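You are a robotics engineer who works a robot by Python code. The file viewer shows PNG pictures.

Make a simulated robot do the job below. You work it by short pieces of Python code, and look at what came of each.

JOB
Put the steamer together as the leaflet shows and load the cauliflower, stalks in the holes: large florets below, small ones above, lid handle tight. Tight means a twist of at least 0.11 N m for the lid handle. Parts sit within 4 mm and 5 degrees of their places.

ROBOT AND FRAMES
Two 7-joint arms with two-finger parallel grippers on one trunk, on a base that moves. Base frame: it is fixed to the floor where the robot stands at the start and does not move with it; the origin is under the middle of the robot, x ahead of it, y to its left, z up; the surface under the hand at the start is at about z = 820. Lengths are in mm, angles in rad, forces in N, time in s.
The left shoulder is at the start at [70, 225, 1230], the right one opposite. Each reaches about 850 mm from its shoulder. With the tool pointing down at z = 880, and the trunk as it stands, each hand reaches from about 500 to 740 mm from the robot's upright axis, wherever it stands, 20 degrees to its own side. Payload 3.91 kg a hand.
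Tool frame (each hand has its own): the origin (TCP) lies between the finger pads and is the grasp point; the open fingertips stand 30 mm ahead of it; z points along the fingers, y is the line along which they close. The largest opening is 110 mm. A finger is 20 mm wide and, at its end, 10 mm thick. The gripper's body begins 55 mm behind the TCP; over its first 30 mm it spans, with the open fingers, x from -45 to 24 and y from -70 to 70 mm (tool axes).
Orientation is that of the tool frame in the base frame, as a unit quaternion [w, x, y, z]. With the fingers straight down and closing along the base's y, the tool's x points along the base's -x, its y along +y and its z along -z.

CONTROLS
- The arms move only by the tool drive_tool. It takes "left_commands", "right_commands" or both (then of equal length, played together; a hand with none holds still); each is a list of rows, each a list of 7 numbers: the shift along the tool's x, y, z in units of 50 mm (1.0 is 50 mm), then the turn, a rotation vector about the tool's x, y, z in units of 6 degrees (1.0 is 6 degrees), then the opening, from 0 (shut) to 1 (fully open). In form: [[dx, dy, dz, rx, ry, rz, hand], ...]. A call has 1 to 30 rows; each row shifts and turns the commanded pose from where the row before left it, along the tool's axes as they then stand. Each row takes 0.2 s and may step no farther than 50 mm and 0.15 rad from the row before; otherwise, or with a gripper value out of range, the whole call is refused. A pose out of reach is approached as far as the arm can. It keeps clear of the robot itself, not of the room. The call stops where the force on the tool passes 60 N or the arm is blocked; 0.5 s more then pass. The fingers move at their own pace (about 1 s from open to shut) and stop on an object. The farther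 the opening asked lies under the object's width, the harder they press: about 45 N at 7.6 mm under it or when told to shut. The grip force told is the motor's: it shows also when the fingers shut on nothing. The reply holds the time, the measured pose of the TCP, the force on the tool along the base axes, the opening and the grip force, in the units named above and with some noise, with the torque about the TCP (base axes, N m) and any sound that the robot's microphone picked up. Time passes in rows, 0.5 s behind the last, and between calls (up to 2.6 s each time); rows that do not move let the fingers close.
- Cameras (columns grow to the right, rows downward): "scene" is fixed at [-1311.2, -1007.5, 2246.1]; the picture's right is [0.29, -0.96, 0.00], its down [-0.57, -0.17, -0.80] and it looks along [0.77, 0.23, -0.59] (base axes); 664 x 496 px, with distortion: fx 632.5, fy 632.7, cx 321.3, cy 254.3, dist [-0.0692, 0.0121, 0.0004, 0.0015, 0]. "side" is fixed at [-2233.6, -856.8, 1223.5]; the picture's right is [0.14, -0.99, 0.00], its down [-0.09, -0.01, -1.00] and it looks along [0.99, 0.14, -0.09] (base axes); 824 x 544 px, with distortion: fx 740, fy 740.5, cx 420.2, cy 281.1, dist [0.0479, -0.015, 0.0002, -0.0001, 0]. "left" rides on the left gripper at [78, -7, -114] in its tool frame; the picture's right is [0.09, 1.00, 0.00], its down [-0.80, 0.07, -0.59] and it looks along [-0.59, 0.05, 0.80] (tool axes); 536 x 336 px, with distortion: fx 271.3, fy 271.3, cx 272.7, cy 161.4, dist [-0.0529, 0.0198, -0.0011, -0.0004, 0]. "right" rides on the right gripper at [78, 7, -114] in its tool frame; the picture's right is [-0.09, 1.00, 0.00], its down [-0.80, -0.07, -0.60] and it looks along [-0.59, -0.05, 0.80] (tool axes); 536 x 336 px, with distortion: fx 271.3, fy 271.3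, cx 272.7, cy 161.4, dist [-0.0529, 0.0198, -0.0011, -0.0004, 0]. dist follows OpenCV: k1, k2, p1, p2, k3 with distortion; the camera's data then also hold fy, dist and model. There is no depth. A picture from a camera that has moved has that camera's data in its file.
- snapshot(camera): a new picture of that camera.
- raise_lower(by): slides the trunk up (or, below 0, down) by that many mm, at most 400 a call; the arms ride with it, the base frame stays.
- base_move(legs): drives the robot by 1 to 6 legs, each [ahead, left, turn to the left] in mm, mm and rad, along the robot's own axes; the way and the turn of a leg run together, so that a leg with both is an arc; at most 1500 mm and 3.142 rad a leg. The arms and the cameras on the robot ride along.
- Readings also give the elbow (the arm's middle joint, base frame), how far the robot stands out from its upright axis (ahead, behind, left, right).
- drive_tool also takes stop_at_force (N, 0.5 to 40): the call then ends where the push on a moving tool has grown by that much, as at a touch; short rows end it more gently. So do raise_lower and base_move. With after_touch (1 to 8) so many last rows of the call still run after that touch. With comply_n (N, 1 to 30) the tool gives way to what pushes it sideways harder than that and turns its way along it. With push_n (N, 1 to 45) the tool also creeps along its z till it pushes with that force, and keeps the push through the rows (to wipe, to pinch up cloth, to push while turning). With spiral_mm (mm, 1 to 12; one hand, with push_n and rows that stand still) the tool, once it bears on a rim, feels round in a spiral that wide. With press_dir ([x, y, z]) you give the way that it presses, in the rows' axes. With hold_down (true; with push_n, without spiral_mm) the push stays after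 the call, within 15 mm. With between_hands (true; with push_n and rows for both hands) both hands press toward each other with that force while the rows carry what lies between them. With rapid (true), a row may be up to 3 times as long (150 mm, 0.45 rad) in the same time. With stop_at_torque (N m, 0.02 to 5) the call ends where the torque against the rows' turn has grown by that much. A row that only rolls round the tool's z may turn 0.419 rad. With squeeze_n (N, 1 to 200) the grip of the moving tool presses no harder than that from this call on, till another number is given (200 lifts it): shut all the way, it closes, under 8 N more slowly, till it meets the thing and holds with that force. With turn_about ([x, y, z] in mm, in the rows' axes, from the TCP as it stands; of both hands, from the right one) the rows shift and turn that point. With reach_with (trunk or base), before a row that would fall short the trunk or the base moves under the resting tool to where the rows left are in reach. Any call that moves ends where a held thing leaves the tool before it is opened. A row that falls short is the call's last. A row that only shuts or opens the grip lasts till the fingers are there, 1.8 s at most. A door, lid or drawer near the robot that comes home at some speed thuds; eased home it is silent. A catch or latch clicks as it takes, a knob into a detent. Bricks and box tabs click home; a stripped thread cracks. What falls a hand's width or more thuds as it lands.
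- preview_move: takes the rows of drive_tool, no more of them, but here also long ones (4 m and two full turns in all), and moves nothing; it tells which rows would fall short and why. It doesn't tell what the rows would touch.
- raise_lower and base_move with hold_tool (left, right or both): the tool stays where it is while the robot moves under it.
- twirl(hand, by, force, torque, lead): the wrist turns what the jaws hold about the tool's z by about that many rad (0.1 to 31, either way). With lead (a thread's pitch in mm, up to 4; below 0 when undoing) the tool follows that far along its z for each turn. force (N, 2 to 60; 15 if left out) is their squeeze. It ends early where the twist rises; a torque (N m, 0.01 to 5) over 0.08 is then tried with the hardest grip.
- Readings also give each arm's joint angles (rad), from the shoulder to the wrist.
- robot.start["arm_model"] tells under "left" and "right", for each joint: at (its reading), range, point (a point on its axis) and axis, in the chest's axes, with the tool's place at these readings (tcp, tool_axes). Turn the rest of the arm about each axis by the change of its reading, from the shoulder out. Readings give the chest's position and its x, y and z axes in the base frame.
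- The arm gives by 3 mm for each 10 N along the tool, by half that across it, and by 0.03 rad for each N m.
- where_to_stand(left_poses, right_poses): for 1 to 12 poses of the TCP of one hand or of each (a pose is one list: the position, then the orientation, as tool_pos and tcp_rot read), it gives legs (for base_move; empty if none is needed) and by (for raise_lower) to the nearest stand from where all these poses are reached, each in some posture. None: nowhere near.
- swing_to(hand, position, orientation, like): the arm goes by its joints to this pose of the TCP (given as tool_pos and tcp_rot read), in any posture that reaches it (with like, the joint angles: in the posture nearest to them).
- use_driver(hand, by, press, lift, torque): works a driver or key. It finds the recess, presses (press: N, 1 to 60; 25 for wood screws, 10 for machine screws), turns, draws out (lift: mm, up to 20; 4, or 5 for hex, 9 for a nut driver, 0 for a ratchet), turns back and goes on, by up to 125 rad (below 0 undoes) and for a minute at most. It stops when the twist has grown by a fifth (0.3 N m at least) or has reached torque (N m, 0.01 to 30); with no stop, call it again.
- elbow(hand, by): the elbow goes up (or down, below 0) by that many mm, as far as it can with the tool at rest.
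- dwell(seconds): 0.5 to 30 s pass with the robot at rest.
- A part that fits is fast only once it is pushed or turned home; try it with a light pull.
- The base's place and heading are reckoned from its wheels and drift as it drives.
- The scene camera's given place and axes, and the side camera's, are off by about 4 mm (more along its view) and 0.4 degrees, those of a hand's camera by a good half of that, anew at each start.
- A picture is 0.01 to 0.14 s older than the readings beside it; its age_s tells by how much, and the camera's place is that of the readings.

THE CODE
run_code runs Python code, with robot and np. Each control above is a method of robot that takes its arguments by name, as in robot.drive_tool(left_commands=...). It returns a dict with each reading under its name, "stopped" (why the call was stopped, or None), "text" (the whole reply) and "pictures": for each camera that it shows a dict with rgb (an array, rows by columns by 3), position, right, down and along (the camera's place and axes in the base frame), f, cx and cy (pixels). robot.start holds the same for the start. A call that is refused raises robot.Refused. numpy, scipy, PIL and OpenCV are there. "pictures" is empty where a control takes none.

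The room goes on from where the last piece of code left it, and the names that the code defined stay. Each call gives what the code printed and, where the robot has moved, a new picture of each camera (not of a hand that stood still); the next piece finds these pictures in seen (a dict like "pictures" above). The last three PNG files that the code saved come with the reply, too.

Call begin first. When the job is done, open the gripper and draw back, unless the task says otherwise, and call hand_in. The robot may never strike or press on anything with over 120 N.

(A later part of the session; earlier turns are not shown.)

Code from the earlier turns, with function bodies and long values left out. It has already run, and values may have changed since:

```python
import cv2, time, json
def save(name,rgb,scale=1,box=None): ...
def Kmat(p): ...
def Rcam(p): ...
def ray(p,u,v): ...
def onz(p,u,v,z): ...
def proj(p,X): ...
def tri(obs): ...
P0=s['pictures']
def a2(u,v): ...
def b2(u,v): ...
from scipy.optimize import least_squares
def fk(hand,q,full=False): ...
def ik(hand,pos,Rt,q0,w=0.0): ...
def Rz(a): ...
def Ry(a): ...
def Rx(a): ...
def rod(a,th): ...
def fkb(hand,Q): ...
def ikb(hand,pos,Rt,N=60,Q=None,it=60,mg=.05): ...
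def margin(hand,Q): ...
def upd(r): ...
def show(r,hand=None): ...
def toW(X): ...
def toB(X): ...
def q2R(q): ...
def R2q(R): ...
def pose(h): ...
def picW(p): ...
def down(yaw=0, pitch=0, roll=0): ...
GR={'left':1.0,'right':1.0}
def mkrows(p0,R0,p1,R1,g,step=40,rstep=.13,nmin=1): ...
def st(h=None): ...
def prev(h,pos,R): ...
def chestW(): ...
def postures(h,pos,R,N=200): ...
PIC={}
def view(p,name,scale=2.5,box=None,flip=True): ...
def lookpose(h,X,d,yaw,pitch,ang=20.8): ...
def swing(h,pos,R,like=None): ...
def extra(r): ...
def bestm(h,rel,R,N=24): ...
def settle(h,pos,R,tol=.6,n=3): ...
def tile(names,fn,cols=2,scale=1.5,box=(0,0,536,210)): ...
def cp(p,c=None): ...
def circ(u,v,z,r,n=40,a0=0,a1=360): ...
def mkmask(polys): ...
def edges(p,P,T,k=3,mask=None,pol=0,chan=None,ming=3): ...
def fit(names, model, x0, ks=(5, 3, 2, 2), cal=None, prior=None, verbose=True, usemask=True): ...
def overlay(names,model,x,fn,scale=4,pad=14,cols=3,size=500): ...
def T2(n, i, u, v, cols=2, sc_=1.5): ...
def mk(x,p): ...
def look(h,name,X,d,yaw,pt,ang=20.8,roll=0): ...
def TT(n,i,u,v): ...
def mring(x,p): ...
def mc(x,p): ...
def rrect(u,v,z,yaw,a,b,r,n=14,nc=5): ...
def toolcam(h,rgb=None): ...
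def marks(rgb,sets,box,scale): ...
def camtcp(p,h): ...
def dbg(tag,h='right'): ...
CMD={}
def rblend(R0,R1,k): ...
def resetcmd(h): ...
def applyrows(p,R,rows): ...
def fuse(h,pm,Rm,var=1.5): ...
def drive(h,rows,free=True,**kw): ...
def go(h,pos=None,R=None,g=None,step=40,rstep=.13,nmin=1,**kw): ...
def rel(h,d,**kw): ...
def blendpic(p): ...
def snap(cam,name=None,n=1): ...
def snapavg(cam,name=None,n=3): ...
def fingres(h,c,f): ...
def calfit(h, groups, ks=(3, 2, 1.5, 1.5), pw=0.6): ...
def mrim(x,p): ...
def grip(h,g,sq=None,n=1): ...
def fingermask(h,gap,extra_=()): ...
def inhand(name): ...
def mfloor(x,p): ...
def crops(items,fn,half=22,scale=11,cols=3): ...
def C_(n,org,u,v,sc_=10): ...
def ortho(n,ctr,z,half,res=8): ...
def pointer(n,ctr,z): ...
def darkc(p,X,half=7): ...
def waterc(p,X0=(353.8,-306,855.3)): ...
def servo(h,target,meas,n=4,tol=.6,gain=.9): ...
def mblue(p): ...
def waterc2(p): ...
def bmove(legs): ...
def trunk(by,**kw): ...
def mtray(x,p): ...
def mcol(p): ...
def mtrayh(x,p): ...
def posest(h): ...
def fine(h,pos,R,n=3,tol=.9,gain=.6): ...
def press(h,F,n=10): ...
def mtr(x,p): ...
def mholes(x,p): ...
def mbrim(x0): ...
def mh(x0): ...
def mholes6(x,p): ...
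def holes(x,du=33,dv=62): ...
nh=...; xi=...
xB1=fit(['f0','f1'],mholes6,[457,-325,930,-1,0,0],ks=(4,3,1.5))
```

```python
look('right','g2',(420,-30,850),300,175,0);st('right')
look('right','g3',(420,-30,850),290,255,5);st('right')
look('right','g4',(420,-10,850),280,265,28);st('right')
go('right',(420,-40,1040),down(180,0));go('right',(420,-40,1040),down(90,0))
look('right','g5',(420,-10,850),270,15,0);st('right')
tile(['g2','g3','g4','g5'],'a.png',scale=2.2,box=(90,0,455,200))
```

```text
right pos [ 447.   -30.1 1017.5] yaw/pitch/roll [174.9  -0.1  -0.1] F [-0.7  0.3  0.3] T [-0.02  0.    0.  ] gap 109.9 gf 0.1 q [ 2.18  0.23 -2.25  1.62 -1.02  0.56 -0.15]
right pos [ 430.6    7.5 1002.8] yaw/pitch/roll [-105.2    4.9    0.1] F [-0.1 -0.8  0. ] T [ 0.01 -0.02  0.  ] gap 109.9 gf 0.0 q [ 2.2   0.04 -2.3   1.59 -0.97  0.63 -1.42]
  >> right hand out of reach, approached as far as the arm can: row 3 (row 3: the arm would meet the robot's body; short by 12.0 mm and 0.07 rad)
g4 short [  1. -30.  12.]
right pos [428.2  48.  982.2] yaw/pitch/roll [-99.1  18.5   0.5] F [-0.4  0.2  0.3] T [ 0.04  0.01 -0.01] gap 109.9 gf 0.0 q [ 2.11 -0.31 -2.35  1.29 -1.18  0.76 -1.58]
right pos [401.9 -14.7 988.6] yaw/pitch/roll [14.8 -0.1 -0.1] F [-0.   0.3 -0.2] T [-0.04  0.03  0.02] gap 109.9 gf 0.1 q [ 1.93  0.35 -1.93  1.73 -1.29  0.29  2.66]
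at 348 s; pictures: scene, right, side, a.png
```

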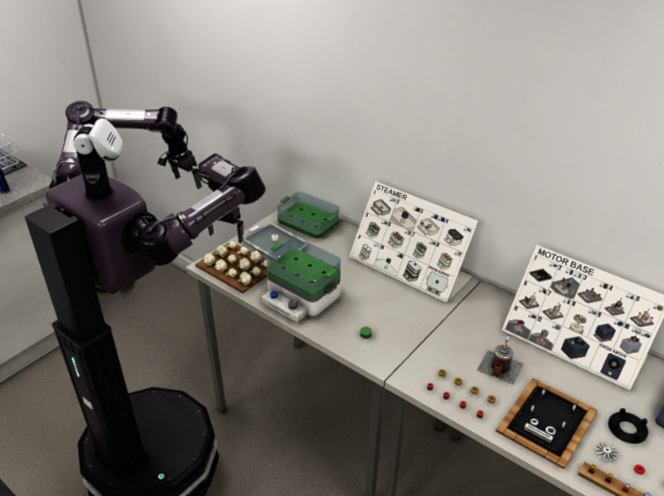

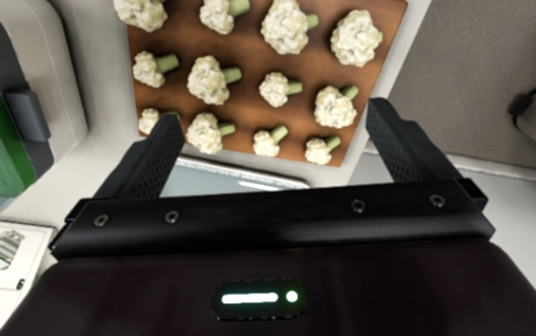

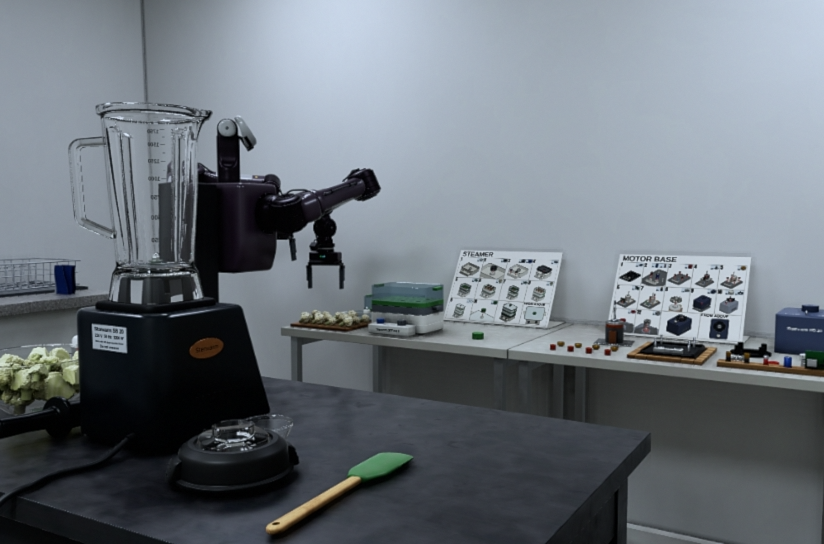

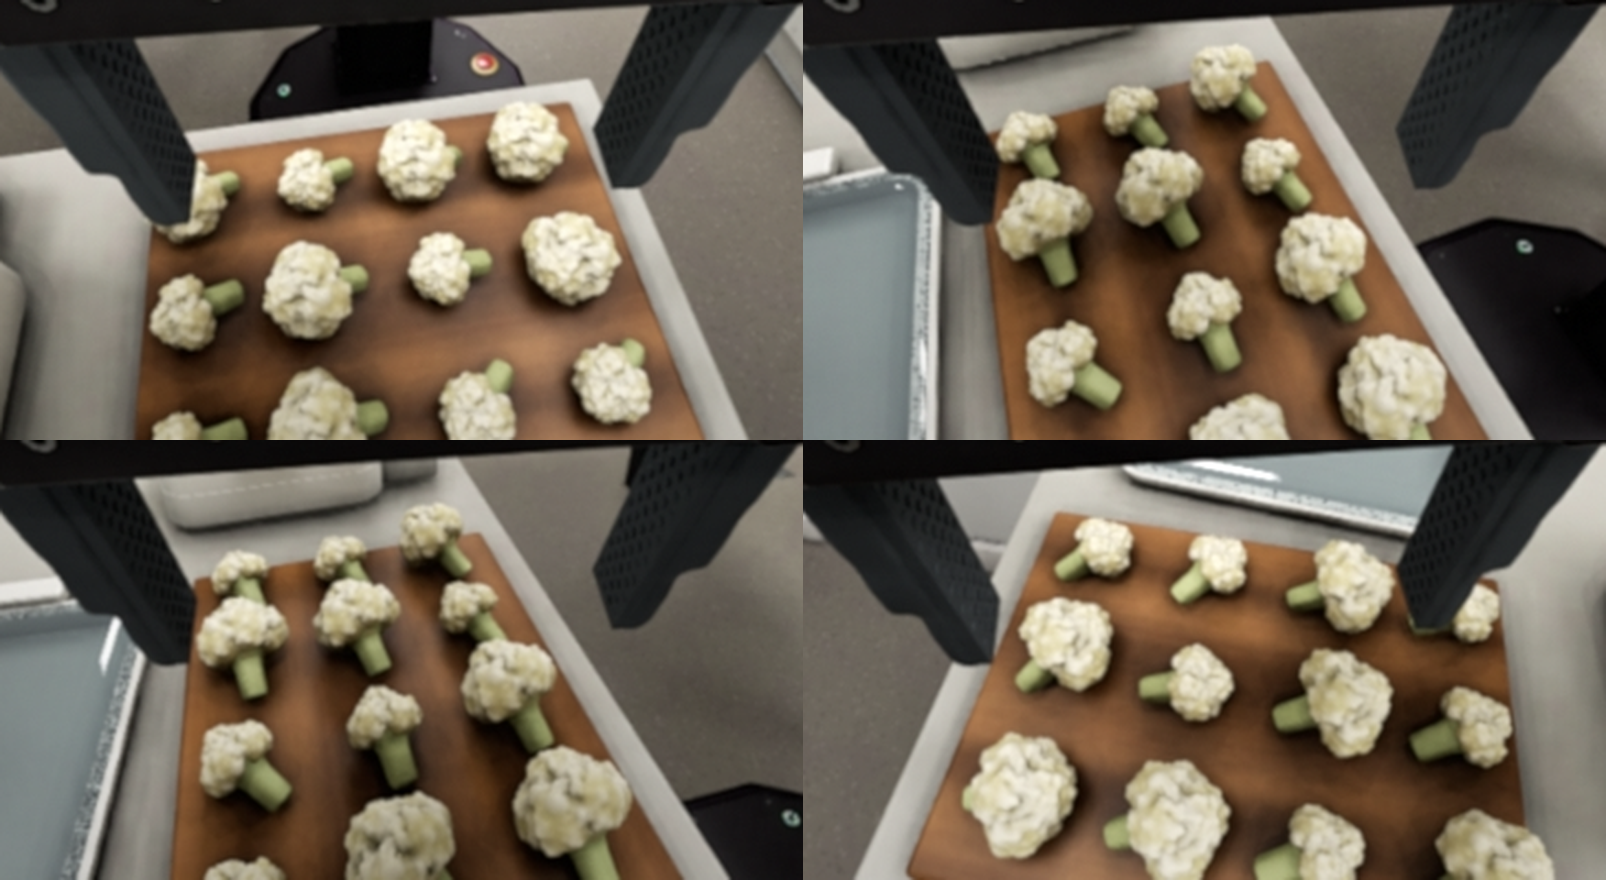

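```python
def okpath(h,*wps,verbose=True):
    p0,R0=CMD[h][:2];rows=[]
    for p,R in wps:
        p=np.array(p,float);rows+=mkrows(p0,R0,p,R,GR[h],1e9,1e9);p0,R0=p,R
    t=robot.preview_move(**{h+'_commands':rows})['text']
    if verbose and 'every row' not in t: print('  preview:',t)
    return 'every row' in t
def look(h,name,X,d,yaw,pt,ang=20.8):
    p,R=lookpose(h,X,d,yaw,pt,ang)
    if not okpath(h,(p,R)): print(name,'skipped');return None
    go(h,p,R);return snap(h,name,3)
for nm,X,d,yw,pt in[('g6',(420,-10,850),250,25,25),('g7',(420,-90,850),250,15,28),('g8',(400,-100,850),240,5,0),('g9',(400,20,850),240,25,0)]:
    look('right',nm,X,d,yw,pt);st('right')
tile([n for n in['g6','g7','g8','g9'] if n in PIC],'a.png',scale=2.2,box=(90,0,455,200))
```

```text
right pos [364.4 -35.3 955.5] yaw/pitch/roll [25.1 25.2 -0. ] F [ 1.4 -0.3 -0.2] T [-0.    0.03  0.01] gap 109.9 gf 0.0 q [ 1.9   0.66 -2.03  2.22 -0.99 -0.33  2.6 ]
right pos [ 355.7 -106.1  951.3] yaw/pitch/roll [15.  28.  -0.2] F [-0.5 -0.6 -0.5] T [-0.02  0.04 -0.03] gap 109.9 gf 0.2 q [ 1.94  0.9  -2.12  2.34 -1.   -0.44  2.62]
right pos [ 395.  -101.1  960. ] yaw/pitch/roll [ 4.8 -0.1 -0. ] F [-0.6 -0.4 -0.3] T [-0.    0.01  0.  ] gap 109.9 gf 0.0 q [ 1.92  0.6  -2.02  1.86 -1.25  0.21  2.7 ]
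right pos [393.1  17.2 958.5] yaw/pitch/roll [25.2 -0.2  0. ] F [-0.1 -0.   0. ] T [-0.03  0.01  0.01] gap 109.9 gf 0.0 q [ 1.89  0.25 -1.97  1.7  -1.22  0.26  2.55]
at 353 s; pictures: scene, right, side, a.png
```

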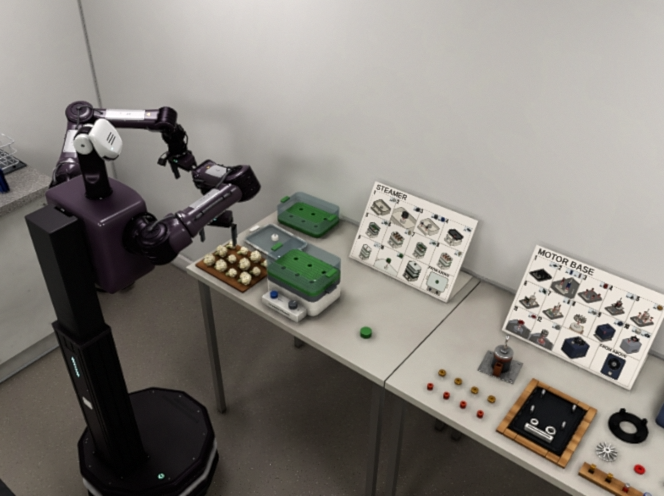

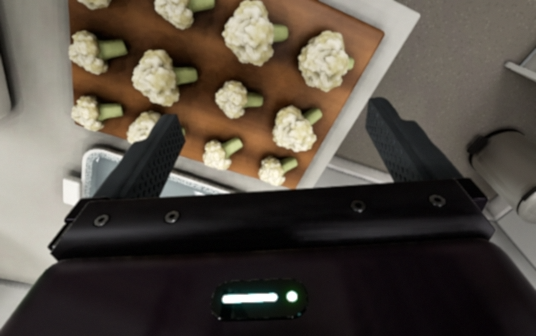

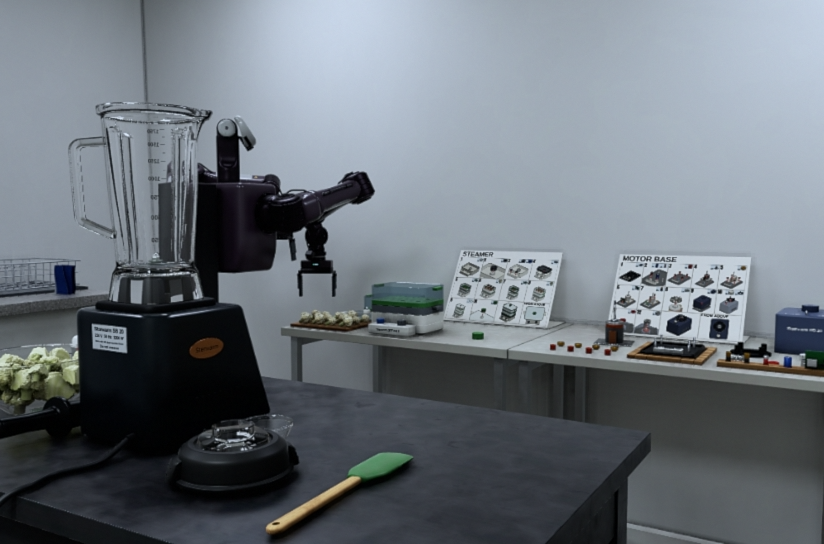

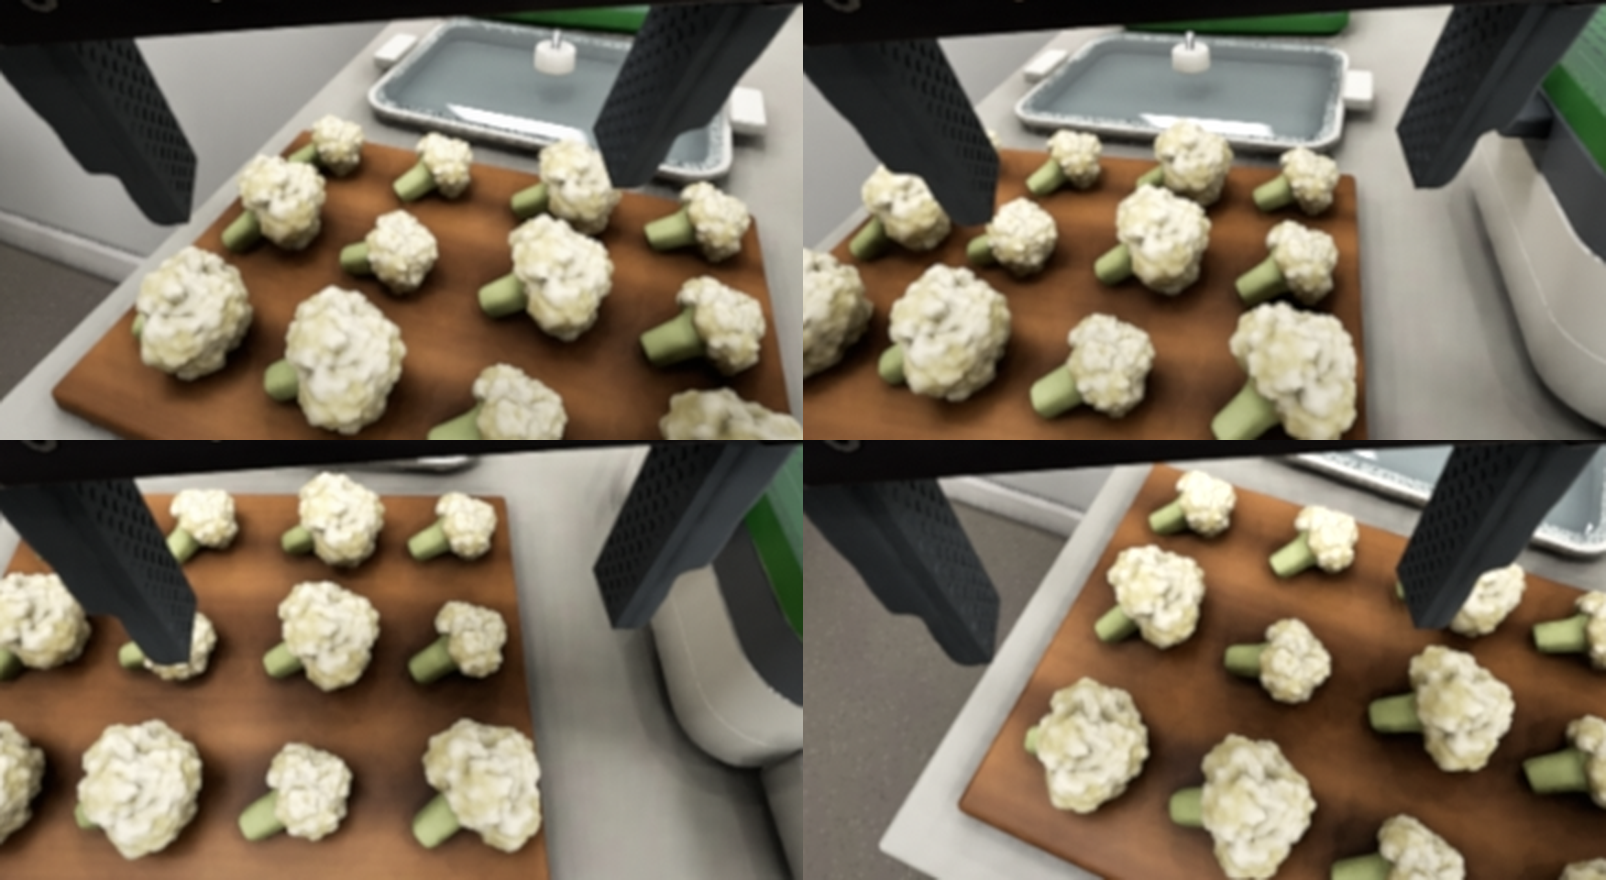

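```python
def classes(rgb):
    a=cv2.GaussianBlur(rgb.astype(np.float32),(0,0),.5)+1;R,G,B=a[...,0],a[...,1],a[...,2]
    rg=(R-G)/(R+G);gb=(G-B)/(G+B)
    return rg,gb,a.mean(2)
ims=[]
for n in['g6','g4']:
    rg,gb,I=classes(PIC[n]['rgb'])
    b=(slice(0,190),slice(130,400))
    f=lambda x:cv2.applyColorMap(np.clip(x*255,0,255).astype(np.uint8),cv2.COLORMAP_JET)[...,::-1]
    ims.append(np.hstack([PIC[n]['rgb'][b],f((rg[b]+.1)/.4),f(gb[b]/.4)]))
save('a.png',np.vstack(ims),2)
p=PIC['g6'];rg,gb,I=classes(p['rgb'])
for nm,(u,v) in dict(stalk=(500,297),stalk2=(668,343),head=(560,270),head2=(345,350),board=(450,330),shadow=(480,330)).items():
    a,b=int(455-u/2.2),int(200-v/2.2);print(nm,p['rgb'][b,a],rg[b,a].round(3),gb[b,a].round(3))
def G0(u,v): return cp(PIC['g0']),460-u/4-.5,200-v/4-.5
def G1(u,v): return cp(PIC['g1']),460-u/4-.5,200-v/4-.5
print(tri([G0(404,196),G1(1003,148)]),tri([G0(208,757),G1(508,144)]))
print(onz(*G0(1081,257),832))
```

```text
stalk [185 189 132] -0.01 0.176
stalk2 [141 144  94] -0.011 0.208
head [233 225 199] 0.017 0.063
head2 [186 179 151] 0.019 0.084
board [133  86  52] 0.212 0.244
shadow [100  66  39] 0.204 0.249
(array([522.34 ,  91.945, 827.102]), [1.7, 1.7]) (array([333.835,  92.608, 831.115]), [0.5, 0.5])
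[ 514.119 -156.376  832.   ]
at 353 s; pictures: a.png
```

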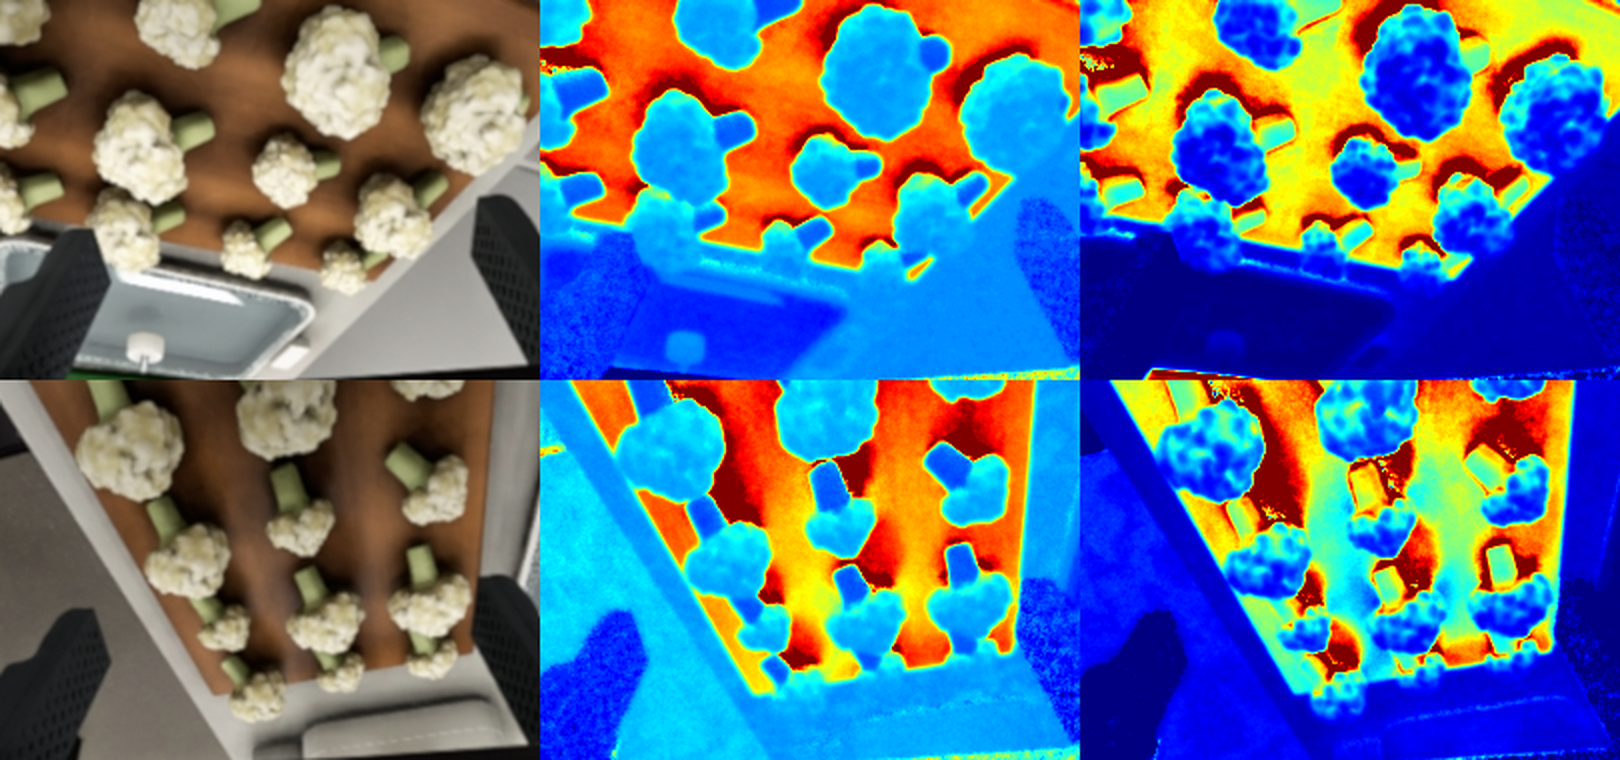

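```python
_uv=np.stack(np.meshgrid(np.arange(536),np.arange(336)),-1).reshape(-1,1,2).astype(np.float64)
_n=cv2.undistortPointsIter(_uv,Kmat(P0['right']),np.array(P0['right']['dist'],float),None,None,(3,50,1e-9)).reshape(336,536,2)
RAYS=np.concatenate([_n,np.ones((336,536,1))],2);RAYS/=np.linalg.norm(RAYS,axis=2,keepdims=True)
def fdir(x):
    a,e=np.radians(x[3:5]);return np.array([np.cos(e)*np.cos(a),np.cos(e)*np.sin(a),-np.sin(e)])
def fl_sd(x,o,D):
    # x: H(3),az,el,a,c,L,rtip,taper -> signed distances (mm) of rays to head and stalk, and "stalk in front"
    H=np.array(x[:3]);d=fdir(x);a,c,L,rt,tp=x[5:10]
    M=np.eye(3)/a+np.outer(d,d)*(1/c-1/a);oo=M@(o-H);DD=D@M;nn=(DD*DD).sum(1);t=-(DD@oo)/nn;q=oo+t[:,None]*DD;rho=np.linalg.norm(q,axis=1)+1e-9
    sh=(rho-1)*rho/np.linalg.norm(q@M,axis=1).clip(1e-9)
    th=t-np.sqrt(np.clip(1-rho**2,0,None)/nn)
    mid=H+d*(L*.65);t0=D@(mid-o);ts=t0[:,None]+np.linspace(-16,16,17)[None];rel_=o-H
    s_=rel_@d+ts*(D@d)[:,None];r2=rel_@rel_+2*ts*(D@rel_)[:,None]+ts**2-s_**2;r=np.sqrt(np.clip(r2,0,None))
    e1=r-(rt+tp*(L-s_))+1;e2=np.maximum(s_-L,c*.75-s_)+1
    sd=np.minimum(np.maximum(e1,e2),0)+np.hypot(np.maximum(e1,0),np.maximum(e2,0))-1
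    k=sd.argmin(1);N=np.arange(len(D));ss=sd[N,k];front=(ts[N,k]-3<th)
    return sh,ss,front
def sig(z): return 1/(1+np.exp(np.clip(z,-30,30)))
def fl_render(x,o,D,w=.5):
    sh,ss,front=fl_sd(x,o,D);ah,as_=sig(sh/w),sig(ss/w)
    return 1-(1-ah)*(1-as_),as_*np.where(front,1,1-ah)
def fl_data(n):
    P=PIC[n]
    if 'cls' not in P:
        rg,gb,I=classes(P['rgb']);fl=np.clip((.115-rg)/.07,0,1);stk=np.clip((gb-.09)/.04,0,1)*np.clip((.016-rg)/.014,0,1)
        P['cls']=(fl,stk)
    return P['cls']
BOARD=(338,515,-152,88,831)
def fl_obs(n,x,others,band=5):
    p=cp(PIC[n]);o=p['position'];R=Rcam(p);c=proj(p,np.array(x[:3])+fdir(x)*7)[0];dist=np.linalg.norm(o-x[:3]);hw=int(42*271/dist)
    if not(-10<c[0]<546 and -10<c[1]<200): return None
    ys,xs=np.mgrid[max(0,int(c[1])-hw):min(336,int(c[1])+hw),max(0,int(c[0])-hw):min(536,int(c[0])+hw)];ys,xs=ys.ravel(),xs.ravel()
    D=RAYS[ys,xs]@R.T;m=fingermask(PIC[n]['cam'],PIC[n]['gap'])[ys,xs]>0
    B=o+D*((BOARD[4]-o[2])/D[:,2])[:,None];m&=(B[:,0]>BOARD[0])&(B[:,0]<BOARD[1])&(B[:,1]>BOARD[2])&(B[:,1]<BOARD[3])
    ys,xs,D=ys[m],xs[m],D[m]
    if len(D)<20: return None
    sh,ss,_=fl_sd(x,o,D);m=(np.abs(np.minimum(sh,ss))<band)|((ss<band-1)&(sh>-band))
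    for y in others:
        if np.linalg.norm(np.array(y[:2])-x[:2])<100 and m.any():
            a,b,_=fl_sd(y,o,D[m]);m[np.flatnonzero(m)[np.minimum(a,b)<3]]=False
    if m.sum()<20: return None
    fl,stk=fl_data(n);return o,D[m],fl[ys[m],xs[m]],stk[ys[m],xs[m]]
def fl_fit(names,x,others,free=10,ws=(1.2,.6),sp=None):
    x=np.array(x,float);x0=x.copy()
    for w in ws:
        obs=[q for q in(fl_obs(n,x,others,4+2*w) for n in names) if q]
        def res(z):
            y=np.r_[z,x[free:]];out=[]
            for o,D,fl,stk in obs:
                a,s_=fl_render(y,o,D,w);out+=[a-fl,.5*(s_-stk)]
            out.append((y-x0)/np.array(sp or[20,20,20,60,30,5,5,5,1,.02]))
            return np.concatenate(out)
        r=least_squares(res,x[:free],max_nfev=12,diff_step=None,x_scale=[1,1,1,3,3,1,1,1,.5,.02][:free]);x=np.r_[r.x,x[free:]]
    return x,np.sqrt(np.mean(r.fun**2))
hp={'A0':(478,245,'S',425,283),'A1':(655,260,'S',610,300),'A2':(855,282,'L',780,303),'A3':(1030,303,'S',965,323),
    'B0':(432,398,'L',375,457),'B1':(630,443,'S',560,455),'B2':(842,455,'L',765,483),'B3':(1035,477,'S',970,510),
    'C0':(368,628,'L',292,642),'C1':(600,650,'L',515,675),'C2':(818,673,'S',740,708),'C3':(1055,688,'L',978,738)}
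FL={};SZ={}
for k,(u,v,z,u2,v2) in hp.items():
    H=onz(*G0(u,v),850 if z=='L' else 845);T=onz(*G0(u2,v2),837);az=np.degrees(np.arctan2(*(T-H)[1::-1]))
    FL[k]=np.array([*H,az,25,*( (21,15,33) if z=='L' else (15,11,28)),5,.07]);SZ[k]=z
gv=['g%d'%i for i in range(10)];t0=time.time()
for k in FL:
    FL[k],e=fl_fit(gv,FL[k],[FL[j] for j in FL if j!=k]);print(k,SZ[k],FL[k].round(2),round(e,3),'tip',(FL[k][:3]+fdir(FL[k])*FL[k][7]).round(1))
print(time.time()-t0)
```

```text
A0 S [491.08  52.85 849.61 122.27  29.86  16.29  12.88  28.11   5.85   0.06] 0.18 tip [478.1  73.5 835.6]
A1 S [491.27  -7.27 848.55 132.32  28.01  16.26  12.73  27.91   5.95   0.08] 0.167 tip [474.7  10.9 835.4]
A2 L [485.83 -73.1  854.47  96.07  35.91  22.07  16.56  32.55   5.87   0.08] 0.191 tip [483.  -46.9 835.4]
A3 S [ 485.5  -131.29  849.86  105.33   29.47   15.94   12.87   28.53    5.74    0.08] 0.171 tip [ 478.9 -107.3  835.8]
B0 L [434.19  52.01 854.88 134.95  32.49  21.83  17.59  31.66   4.88   0.08] 0.18 tip [415.3  70.9 837.9]
B1 S [426.62  -8.25 848.4   95.54  25.57  15.8   13.83  27.44   5.59   0.09] 0.164 tip [424.2  16.4 836.6]
B2 L [427.66 -72.06 854.   105.67  34.2   21.98  17.5   32.17   6.1    0.08] 0.179 tip [420.5 -46.4 835.9]
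B3 S [ 426.93 -129.4   849.44  113.42   30.54   16.05   12.59   28.16    6.03    0.08] 0.179 tip [ 417.3 -107.1  835.1]
C0 L [368.17  50.44 853.1   96.91  30.61  21.8   17.12  29.54   6.03   0.08] 0.163 tip [365.1  75.7 838.1]
C1 L [368.96  -9.91 853.07 105.91  32.68  21.87  17.36  31.5    5.82   0.08] 0.167 tip [361.7  15.6 836.1]
C2 S [368.33 -67.83 848.23 114.21  26.68  15.99  13.65  27.92   5.96   0.08] 0.159 tip [358.1 -45.1 835.7]
C3 L [ 370.06 -130.15  855.34  124.66   37.38   22.44   16.66   32.54    6.12    0.07] 0.18 tip [ 355.4 -108.9  835.6]
35.10480976104736
at 353 s; pictures: none, as the robot has not moved
```

```python
for k in FL: FL[k],e=fl_fit(gv,FL[k],[FL[j] for j in FL if j!=k],ws=(.6,))
for k in FL: print(k,SZ[k],FL[k].round(1))
def fl_overlay(n,xs,box=(130,0,410,195),scale=3):
    p=cp(PIC[n]);ys,xs_=np.mgrid[box[1]:box[3],box[0]:box[2]];D=RAYS[ys,xs_].reshape(-1,3)@Rcam(p).T
    im=cv2.resize(p['rgb'][box[1]:box[3],box[0]:box[2]],None,fx=scale,fy=scale,interpolation=cv2.INTER_CUBIC)
    for x in xs:
        v=np.array(x[:3])-p['position'];near=np.linalg.norm(np.cross(D,v),axis=1)<50
        if not near.any(): continue
        sh=np.full(len(D),9.);ss=sh.copy();sh[near],ss[near],_=fl_sd(x,p['position'],D[near])
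        for f,col in((sh,(0,0,255)),(ss,(255,0,0))):
            m=(cv2.resize(f.reshape(ys.shape).astype(np.float32),None,fx=scale,fy=scale)<0).astype(np.uint8)
            cv2.drawContours(im,cv2.findContours(m,cv2.RETR_LIST,cv2.CHAIN_APPROX_NONE)[0],-1,col,1)
    return im[::-1,::-1]
save('a.png',np.vstack([np.hstack([fl_overlay(n,FL.values()) for n in ns]) for ns in(['g6','g4'],['g3','g7'])]))
```

```text
A0 S [491.1  52.8 849.7 122.4  29.7  16.3  12.9  28.1   5.8   0.1]
A1 S [491.3  -7.3 848.6 132.3  28.   16.3  12.7  27.9   5.9   0.1]
A2 L [485.9 -73.1 854.6  96.2  35.6  22.1  16.5  32.6   5.8   0.1]
A3 S [ 485.5 -131.3  849.9  105.3   29.5   15.9   12.9   28.5    5.7    0.1]
B0 L [434.2  52.  854.9 135.   32.4  21.8  17.6  31.7   4.8   0.1]
B1 S [426.6  -8.3 848.4  95.6  25.6  15.8  13.8  27.5   5.5   0.1]
B2 L [427.7 -72.1 854.  105.7  34.2  22.   17.5  32.2   6.1   0.1]
B3 S [ 426.9 -129.4  849.3  113.5   29.5   16.1   12.7   28.2    5.9    0.1]
C0 L [368.2  50.4 853.2  96.8  30.4  21.8  17.3  29.4   6.1   0.1]
C1 L [369.   -9.9 853.1 105.9  32.6  21.9  17.4  31.5   5.8   0.1]
C2 S [368.3 -67.8 848.2 114.3  26.6  16.   13.6  27.9   5.9   0.1]
C3 L [ 370.1 -130.2  855.4  124.6   37.5   22.4   16.7   32.5    6.2    0.1]
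at 353 s; pictures: a.png
```

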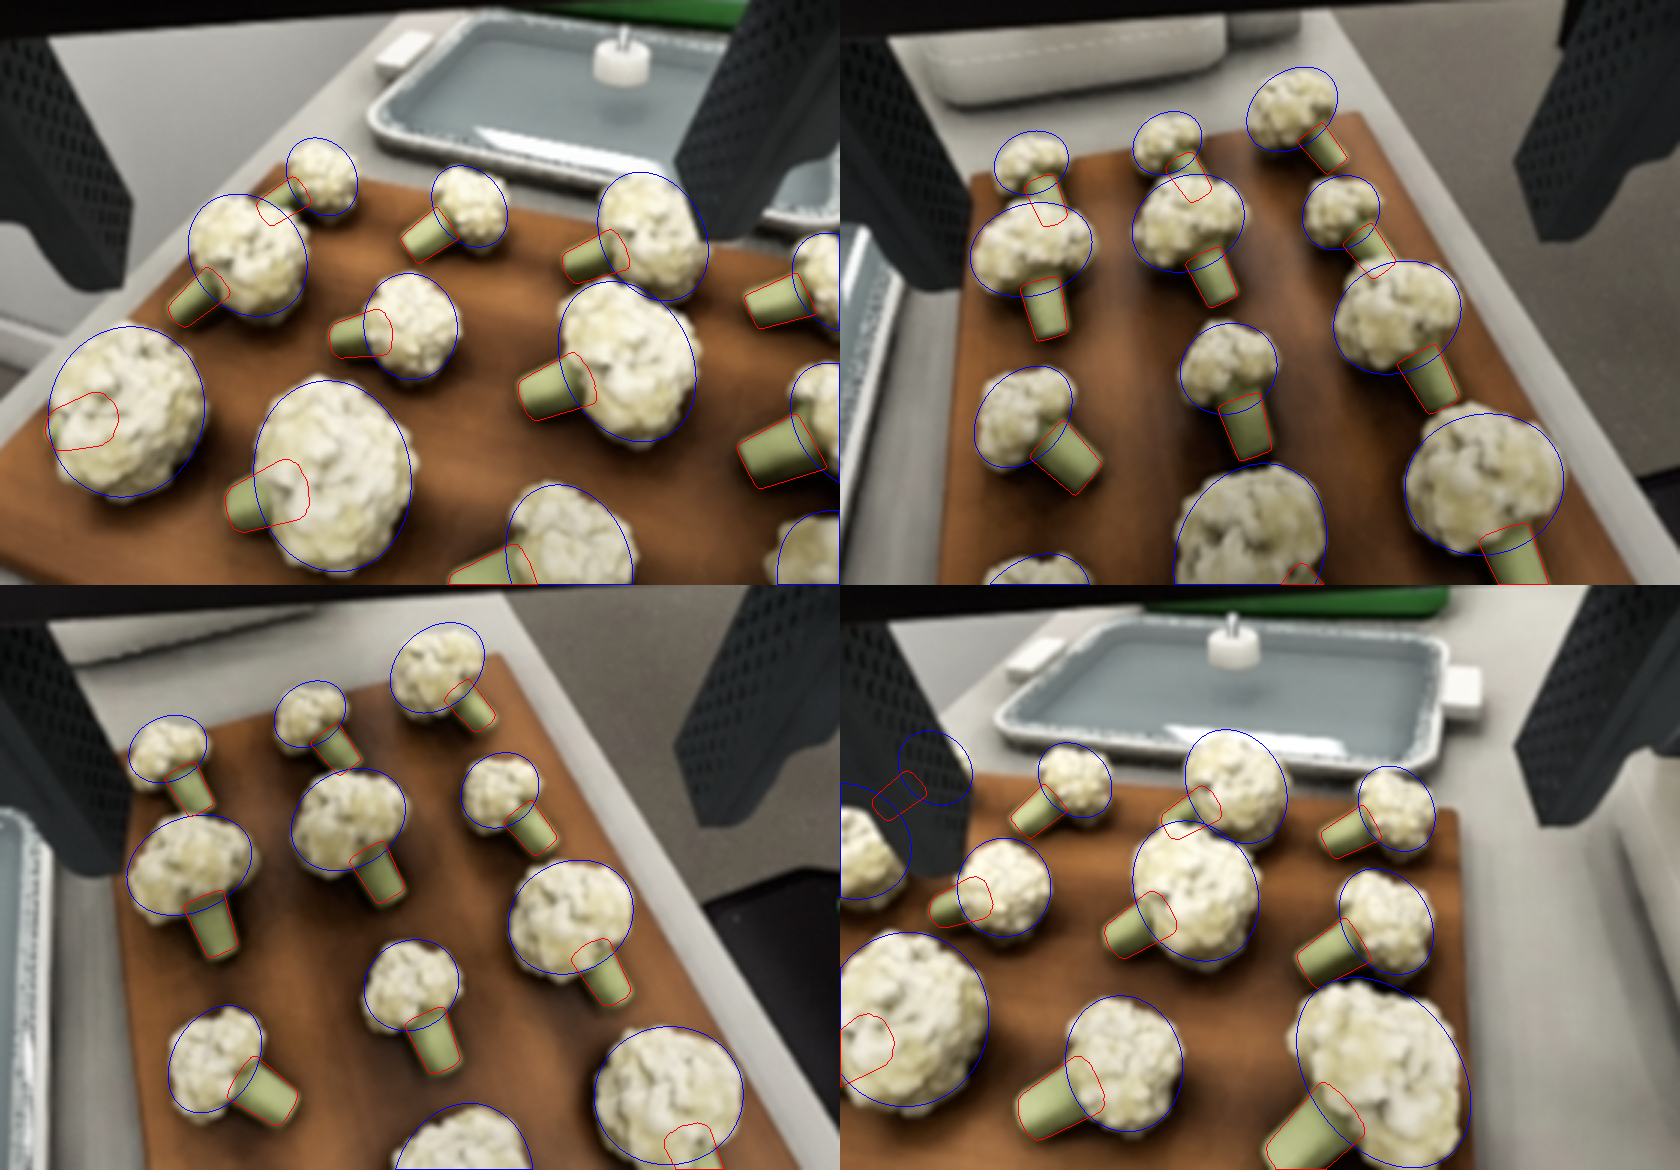

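```python
st()
wp=((430,-60,1020),down(0));
if okpath('right',wp): go('right',*wp)
p,R=lookpose('left',(430,-60,1100),380,-90,62);print(p)
print(okpath('left',(p,R)));postures('left',p,R)
```

```text
left pos [ 481.   258.  1080.6] yaw/pitch/roll [-0.2 10.1 -0.1] F [ 0.6 -0.1  0.1] T [-0.    0.01 -0.02] gap 110.0 gf 0.1 q [ 2.2   0.7  -2.08  1.7  -1.32  0.31  2.53]
right pos [393.1  17.2 958.5] yaw/pitch/roll [25.2 -0.2  0. ] F [-0.1 -0.   0. ] T [-0.03  0.01  0.01] gap 109.9 gf 0.0 q [ 1.89  0.25 -1.97  1.7  -1.22  0.26  2.55]
[ 430.     179.729 1162.977]
True
   [ 1.731  1.173 -1.538  1.827 -0.79   0.834  1.144] 0.68 elbow [ 148.  542. 1249.]
   [-0.689  2.101  0.614  1.873 -0.109  0.923  1.485] 0.46 elbow [ 131.  527. 1342.]
   [ 2.267  1.124 -2.243  1.864 -0.36   0.907  1.357] 0.32 elbow [ 133.  537. 1310.]
   [ 1.154  1.007 -0.739  1.749 -1.277  0.649  0.93 ] 0.19 elbow [ 178.  519. 1171.]
   [-0.521  2.47   0.095  1.838  0.686  0.858  1.888] 0.1 elbow [ 149.  459. 1422.]
at 354 s; pictures: scene, right, side
```

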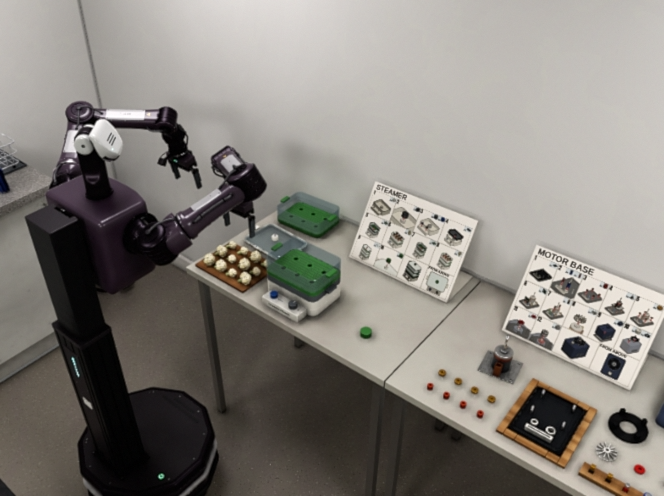

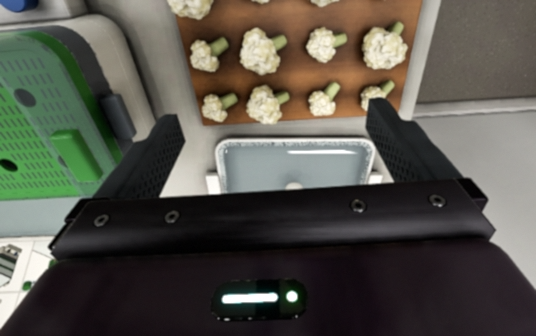

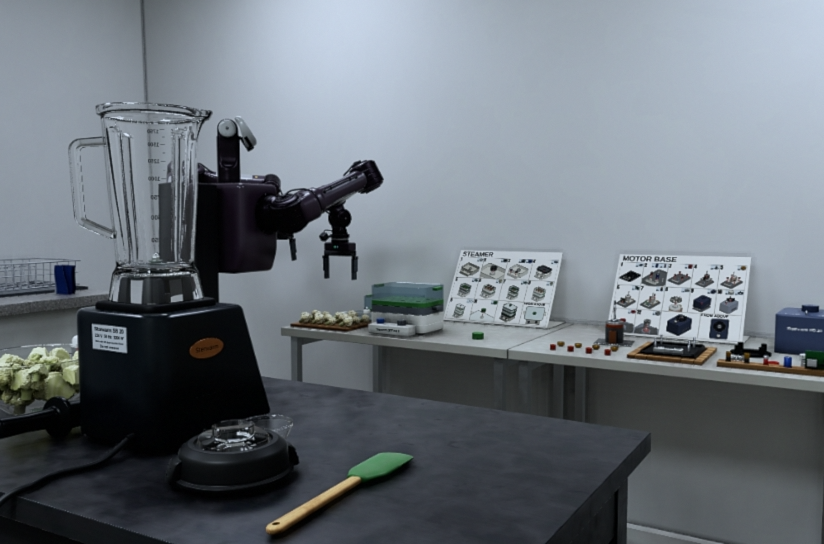

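```python
p,R=lookpose('left',(430,-60,1110),400,-90,66)
go('left',p,R,step=25);st('left')
q=snap('left','gr0',3);t,Rt=posest('right')
def planeview(q,o,ex,ey,xr,yr,res=4):
    X,Y=np.meshgrid(np.arange(*xr,1/res),np.arange(*yr,1/res));A=proj(cp(q),o+X.reshape(-1,1)*ex+Y.reshape(-1,1)*ey).reshape(*X.shape,2).astype(np.float32)
    im=cv2.remap(q['rgb'],A[...,0],A[...,1],cv2.INTER_CUBIC);im=(255*(im/255.)**.6).astype(np.uint8)
    for x in range(-200,201,20):
        if xr[0]<=x<xr[1]: cv2.line(im,(int((x-xr[0])*res),0),(int((x-xr[0])*res),im.shape[0]),(255,0,0) if x else(0,255,0),1);cv2.putText(im,str(x),(int((x-xr[0])*res)+2,12),0,.4,(0,0,255))
    for y in range(-300,201,20):
        if yr[0]<=y<yr[1]: cv2.line(im,(0,int((y-yr[0])*res)),(im.shape[1],int((y-yr[0])*res)),(255,0,0) if y else(0,255,0),1);cv2.putText(im,str(y),(2,int((y-yr[0])*res)-2),0,.4,(0,0,255))
    return im
a=planeview(q,t,Rt[:,0],Rt[:,2],(-100,130),(-240,50),3)
go('right',(430,-60,1020),down(90));q=snap('left','gr1',3);t,Rt=posest('right')
b=planeview(q,t,Rt[:,1],Rt[:,2],(-115,115),(-240,50),3)
save('a.png',np.hstack([a,b]))
```

```text
left pos [ 430.8  200.6 1155.8] yaw/pitch/roll [-90.5  66.    0.4] F [-0.4  0.5 -0.6] T [-0.01  0.03 -0.03] gap 110.0 gf 0.1 q [ 2.02  1.23 -1.97  1.84 -0.51  0.94  1.22]
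at 361 s; pictures: scene, right, left, side, a.png
```

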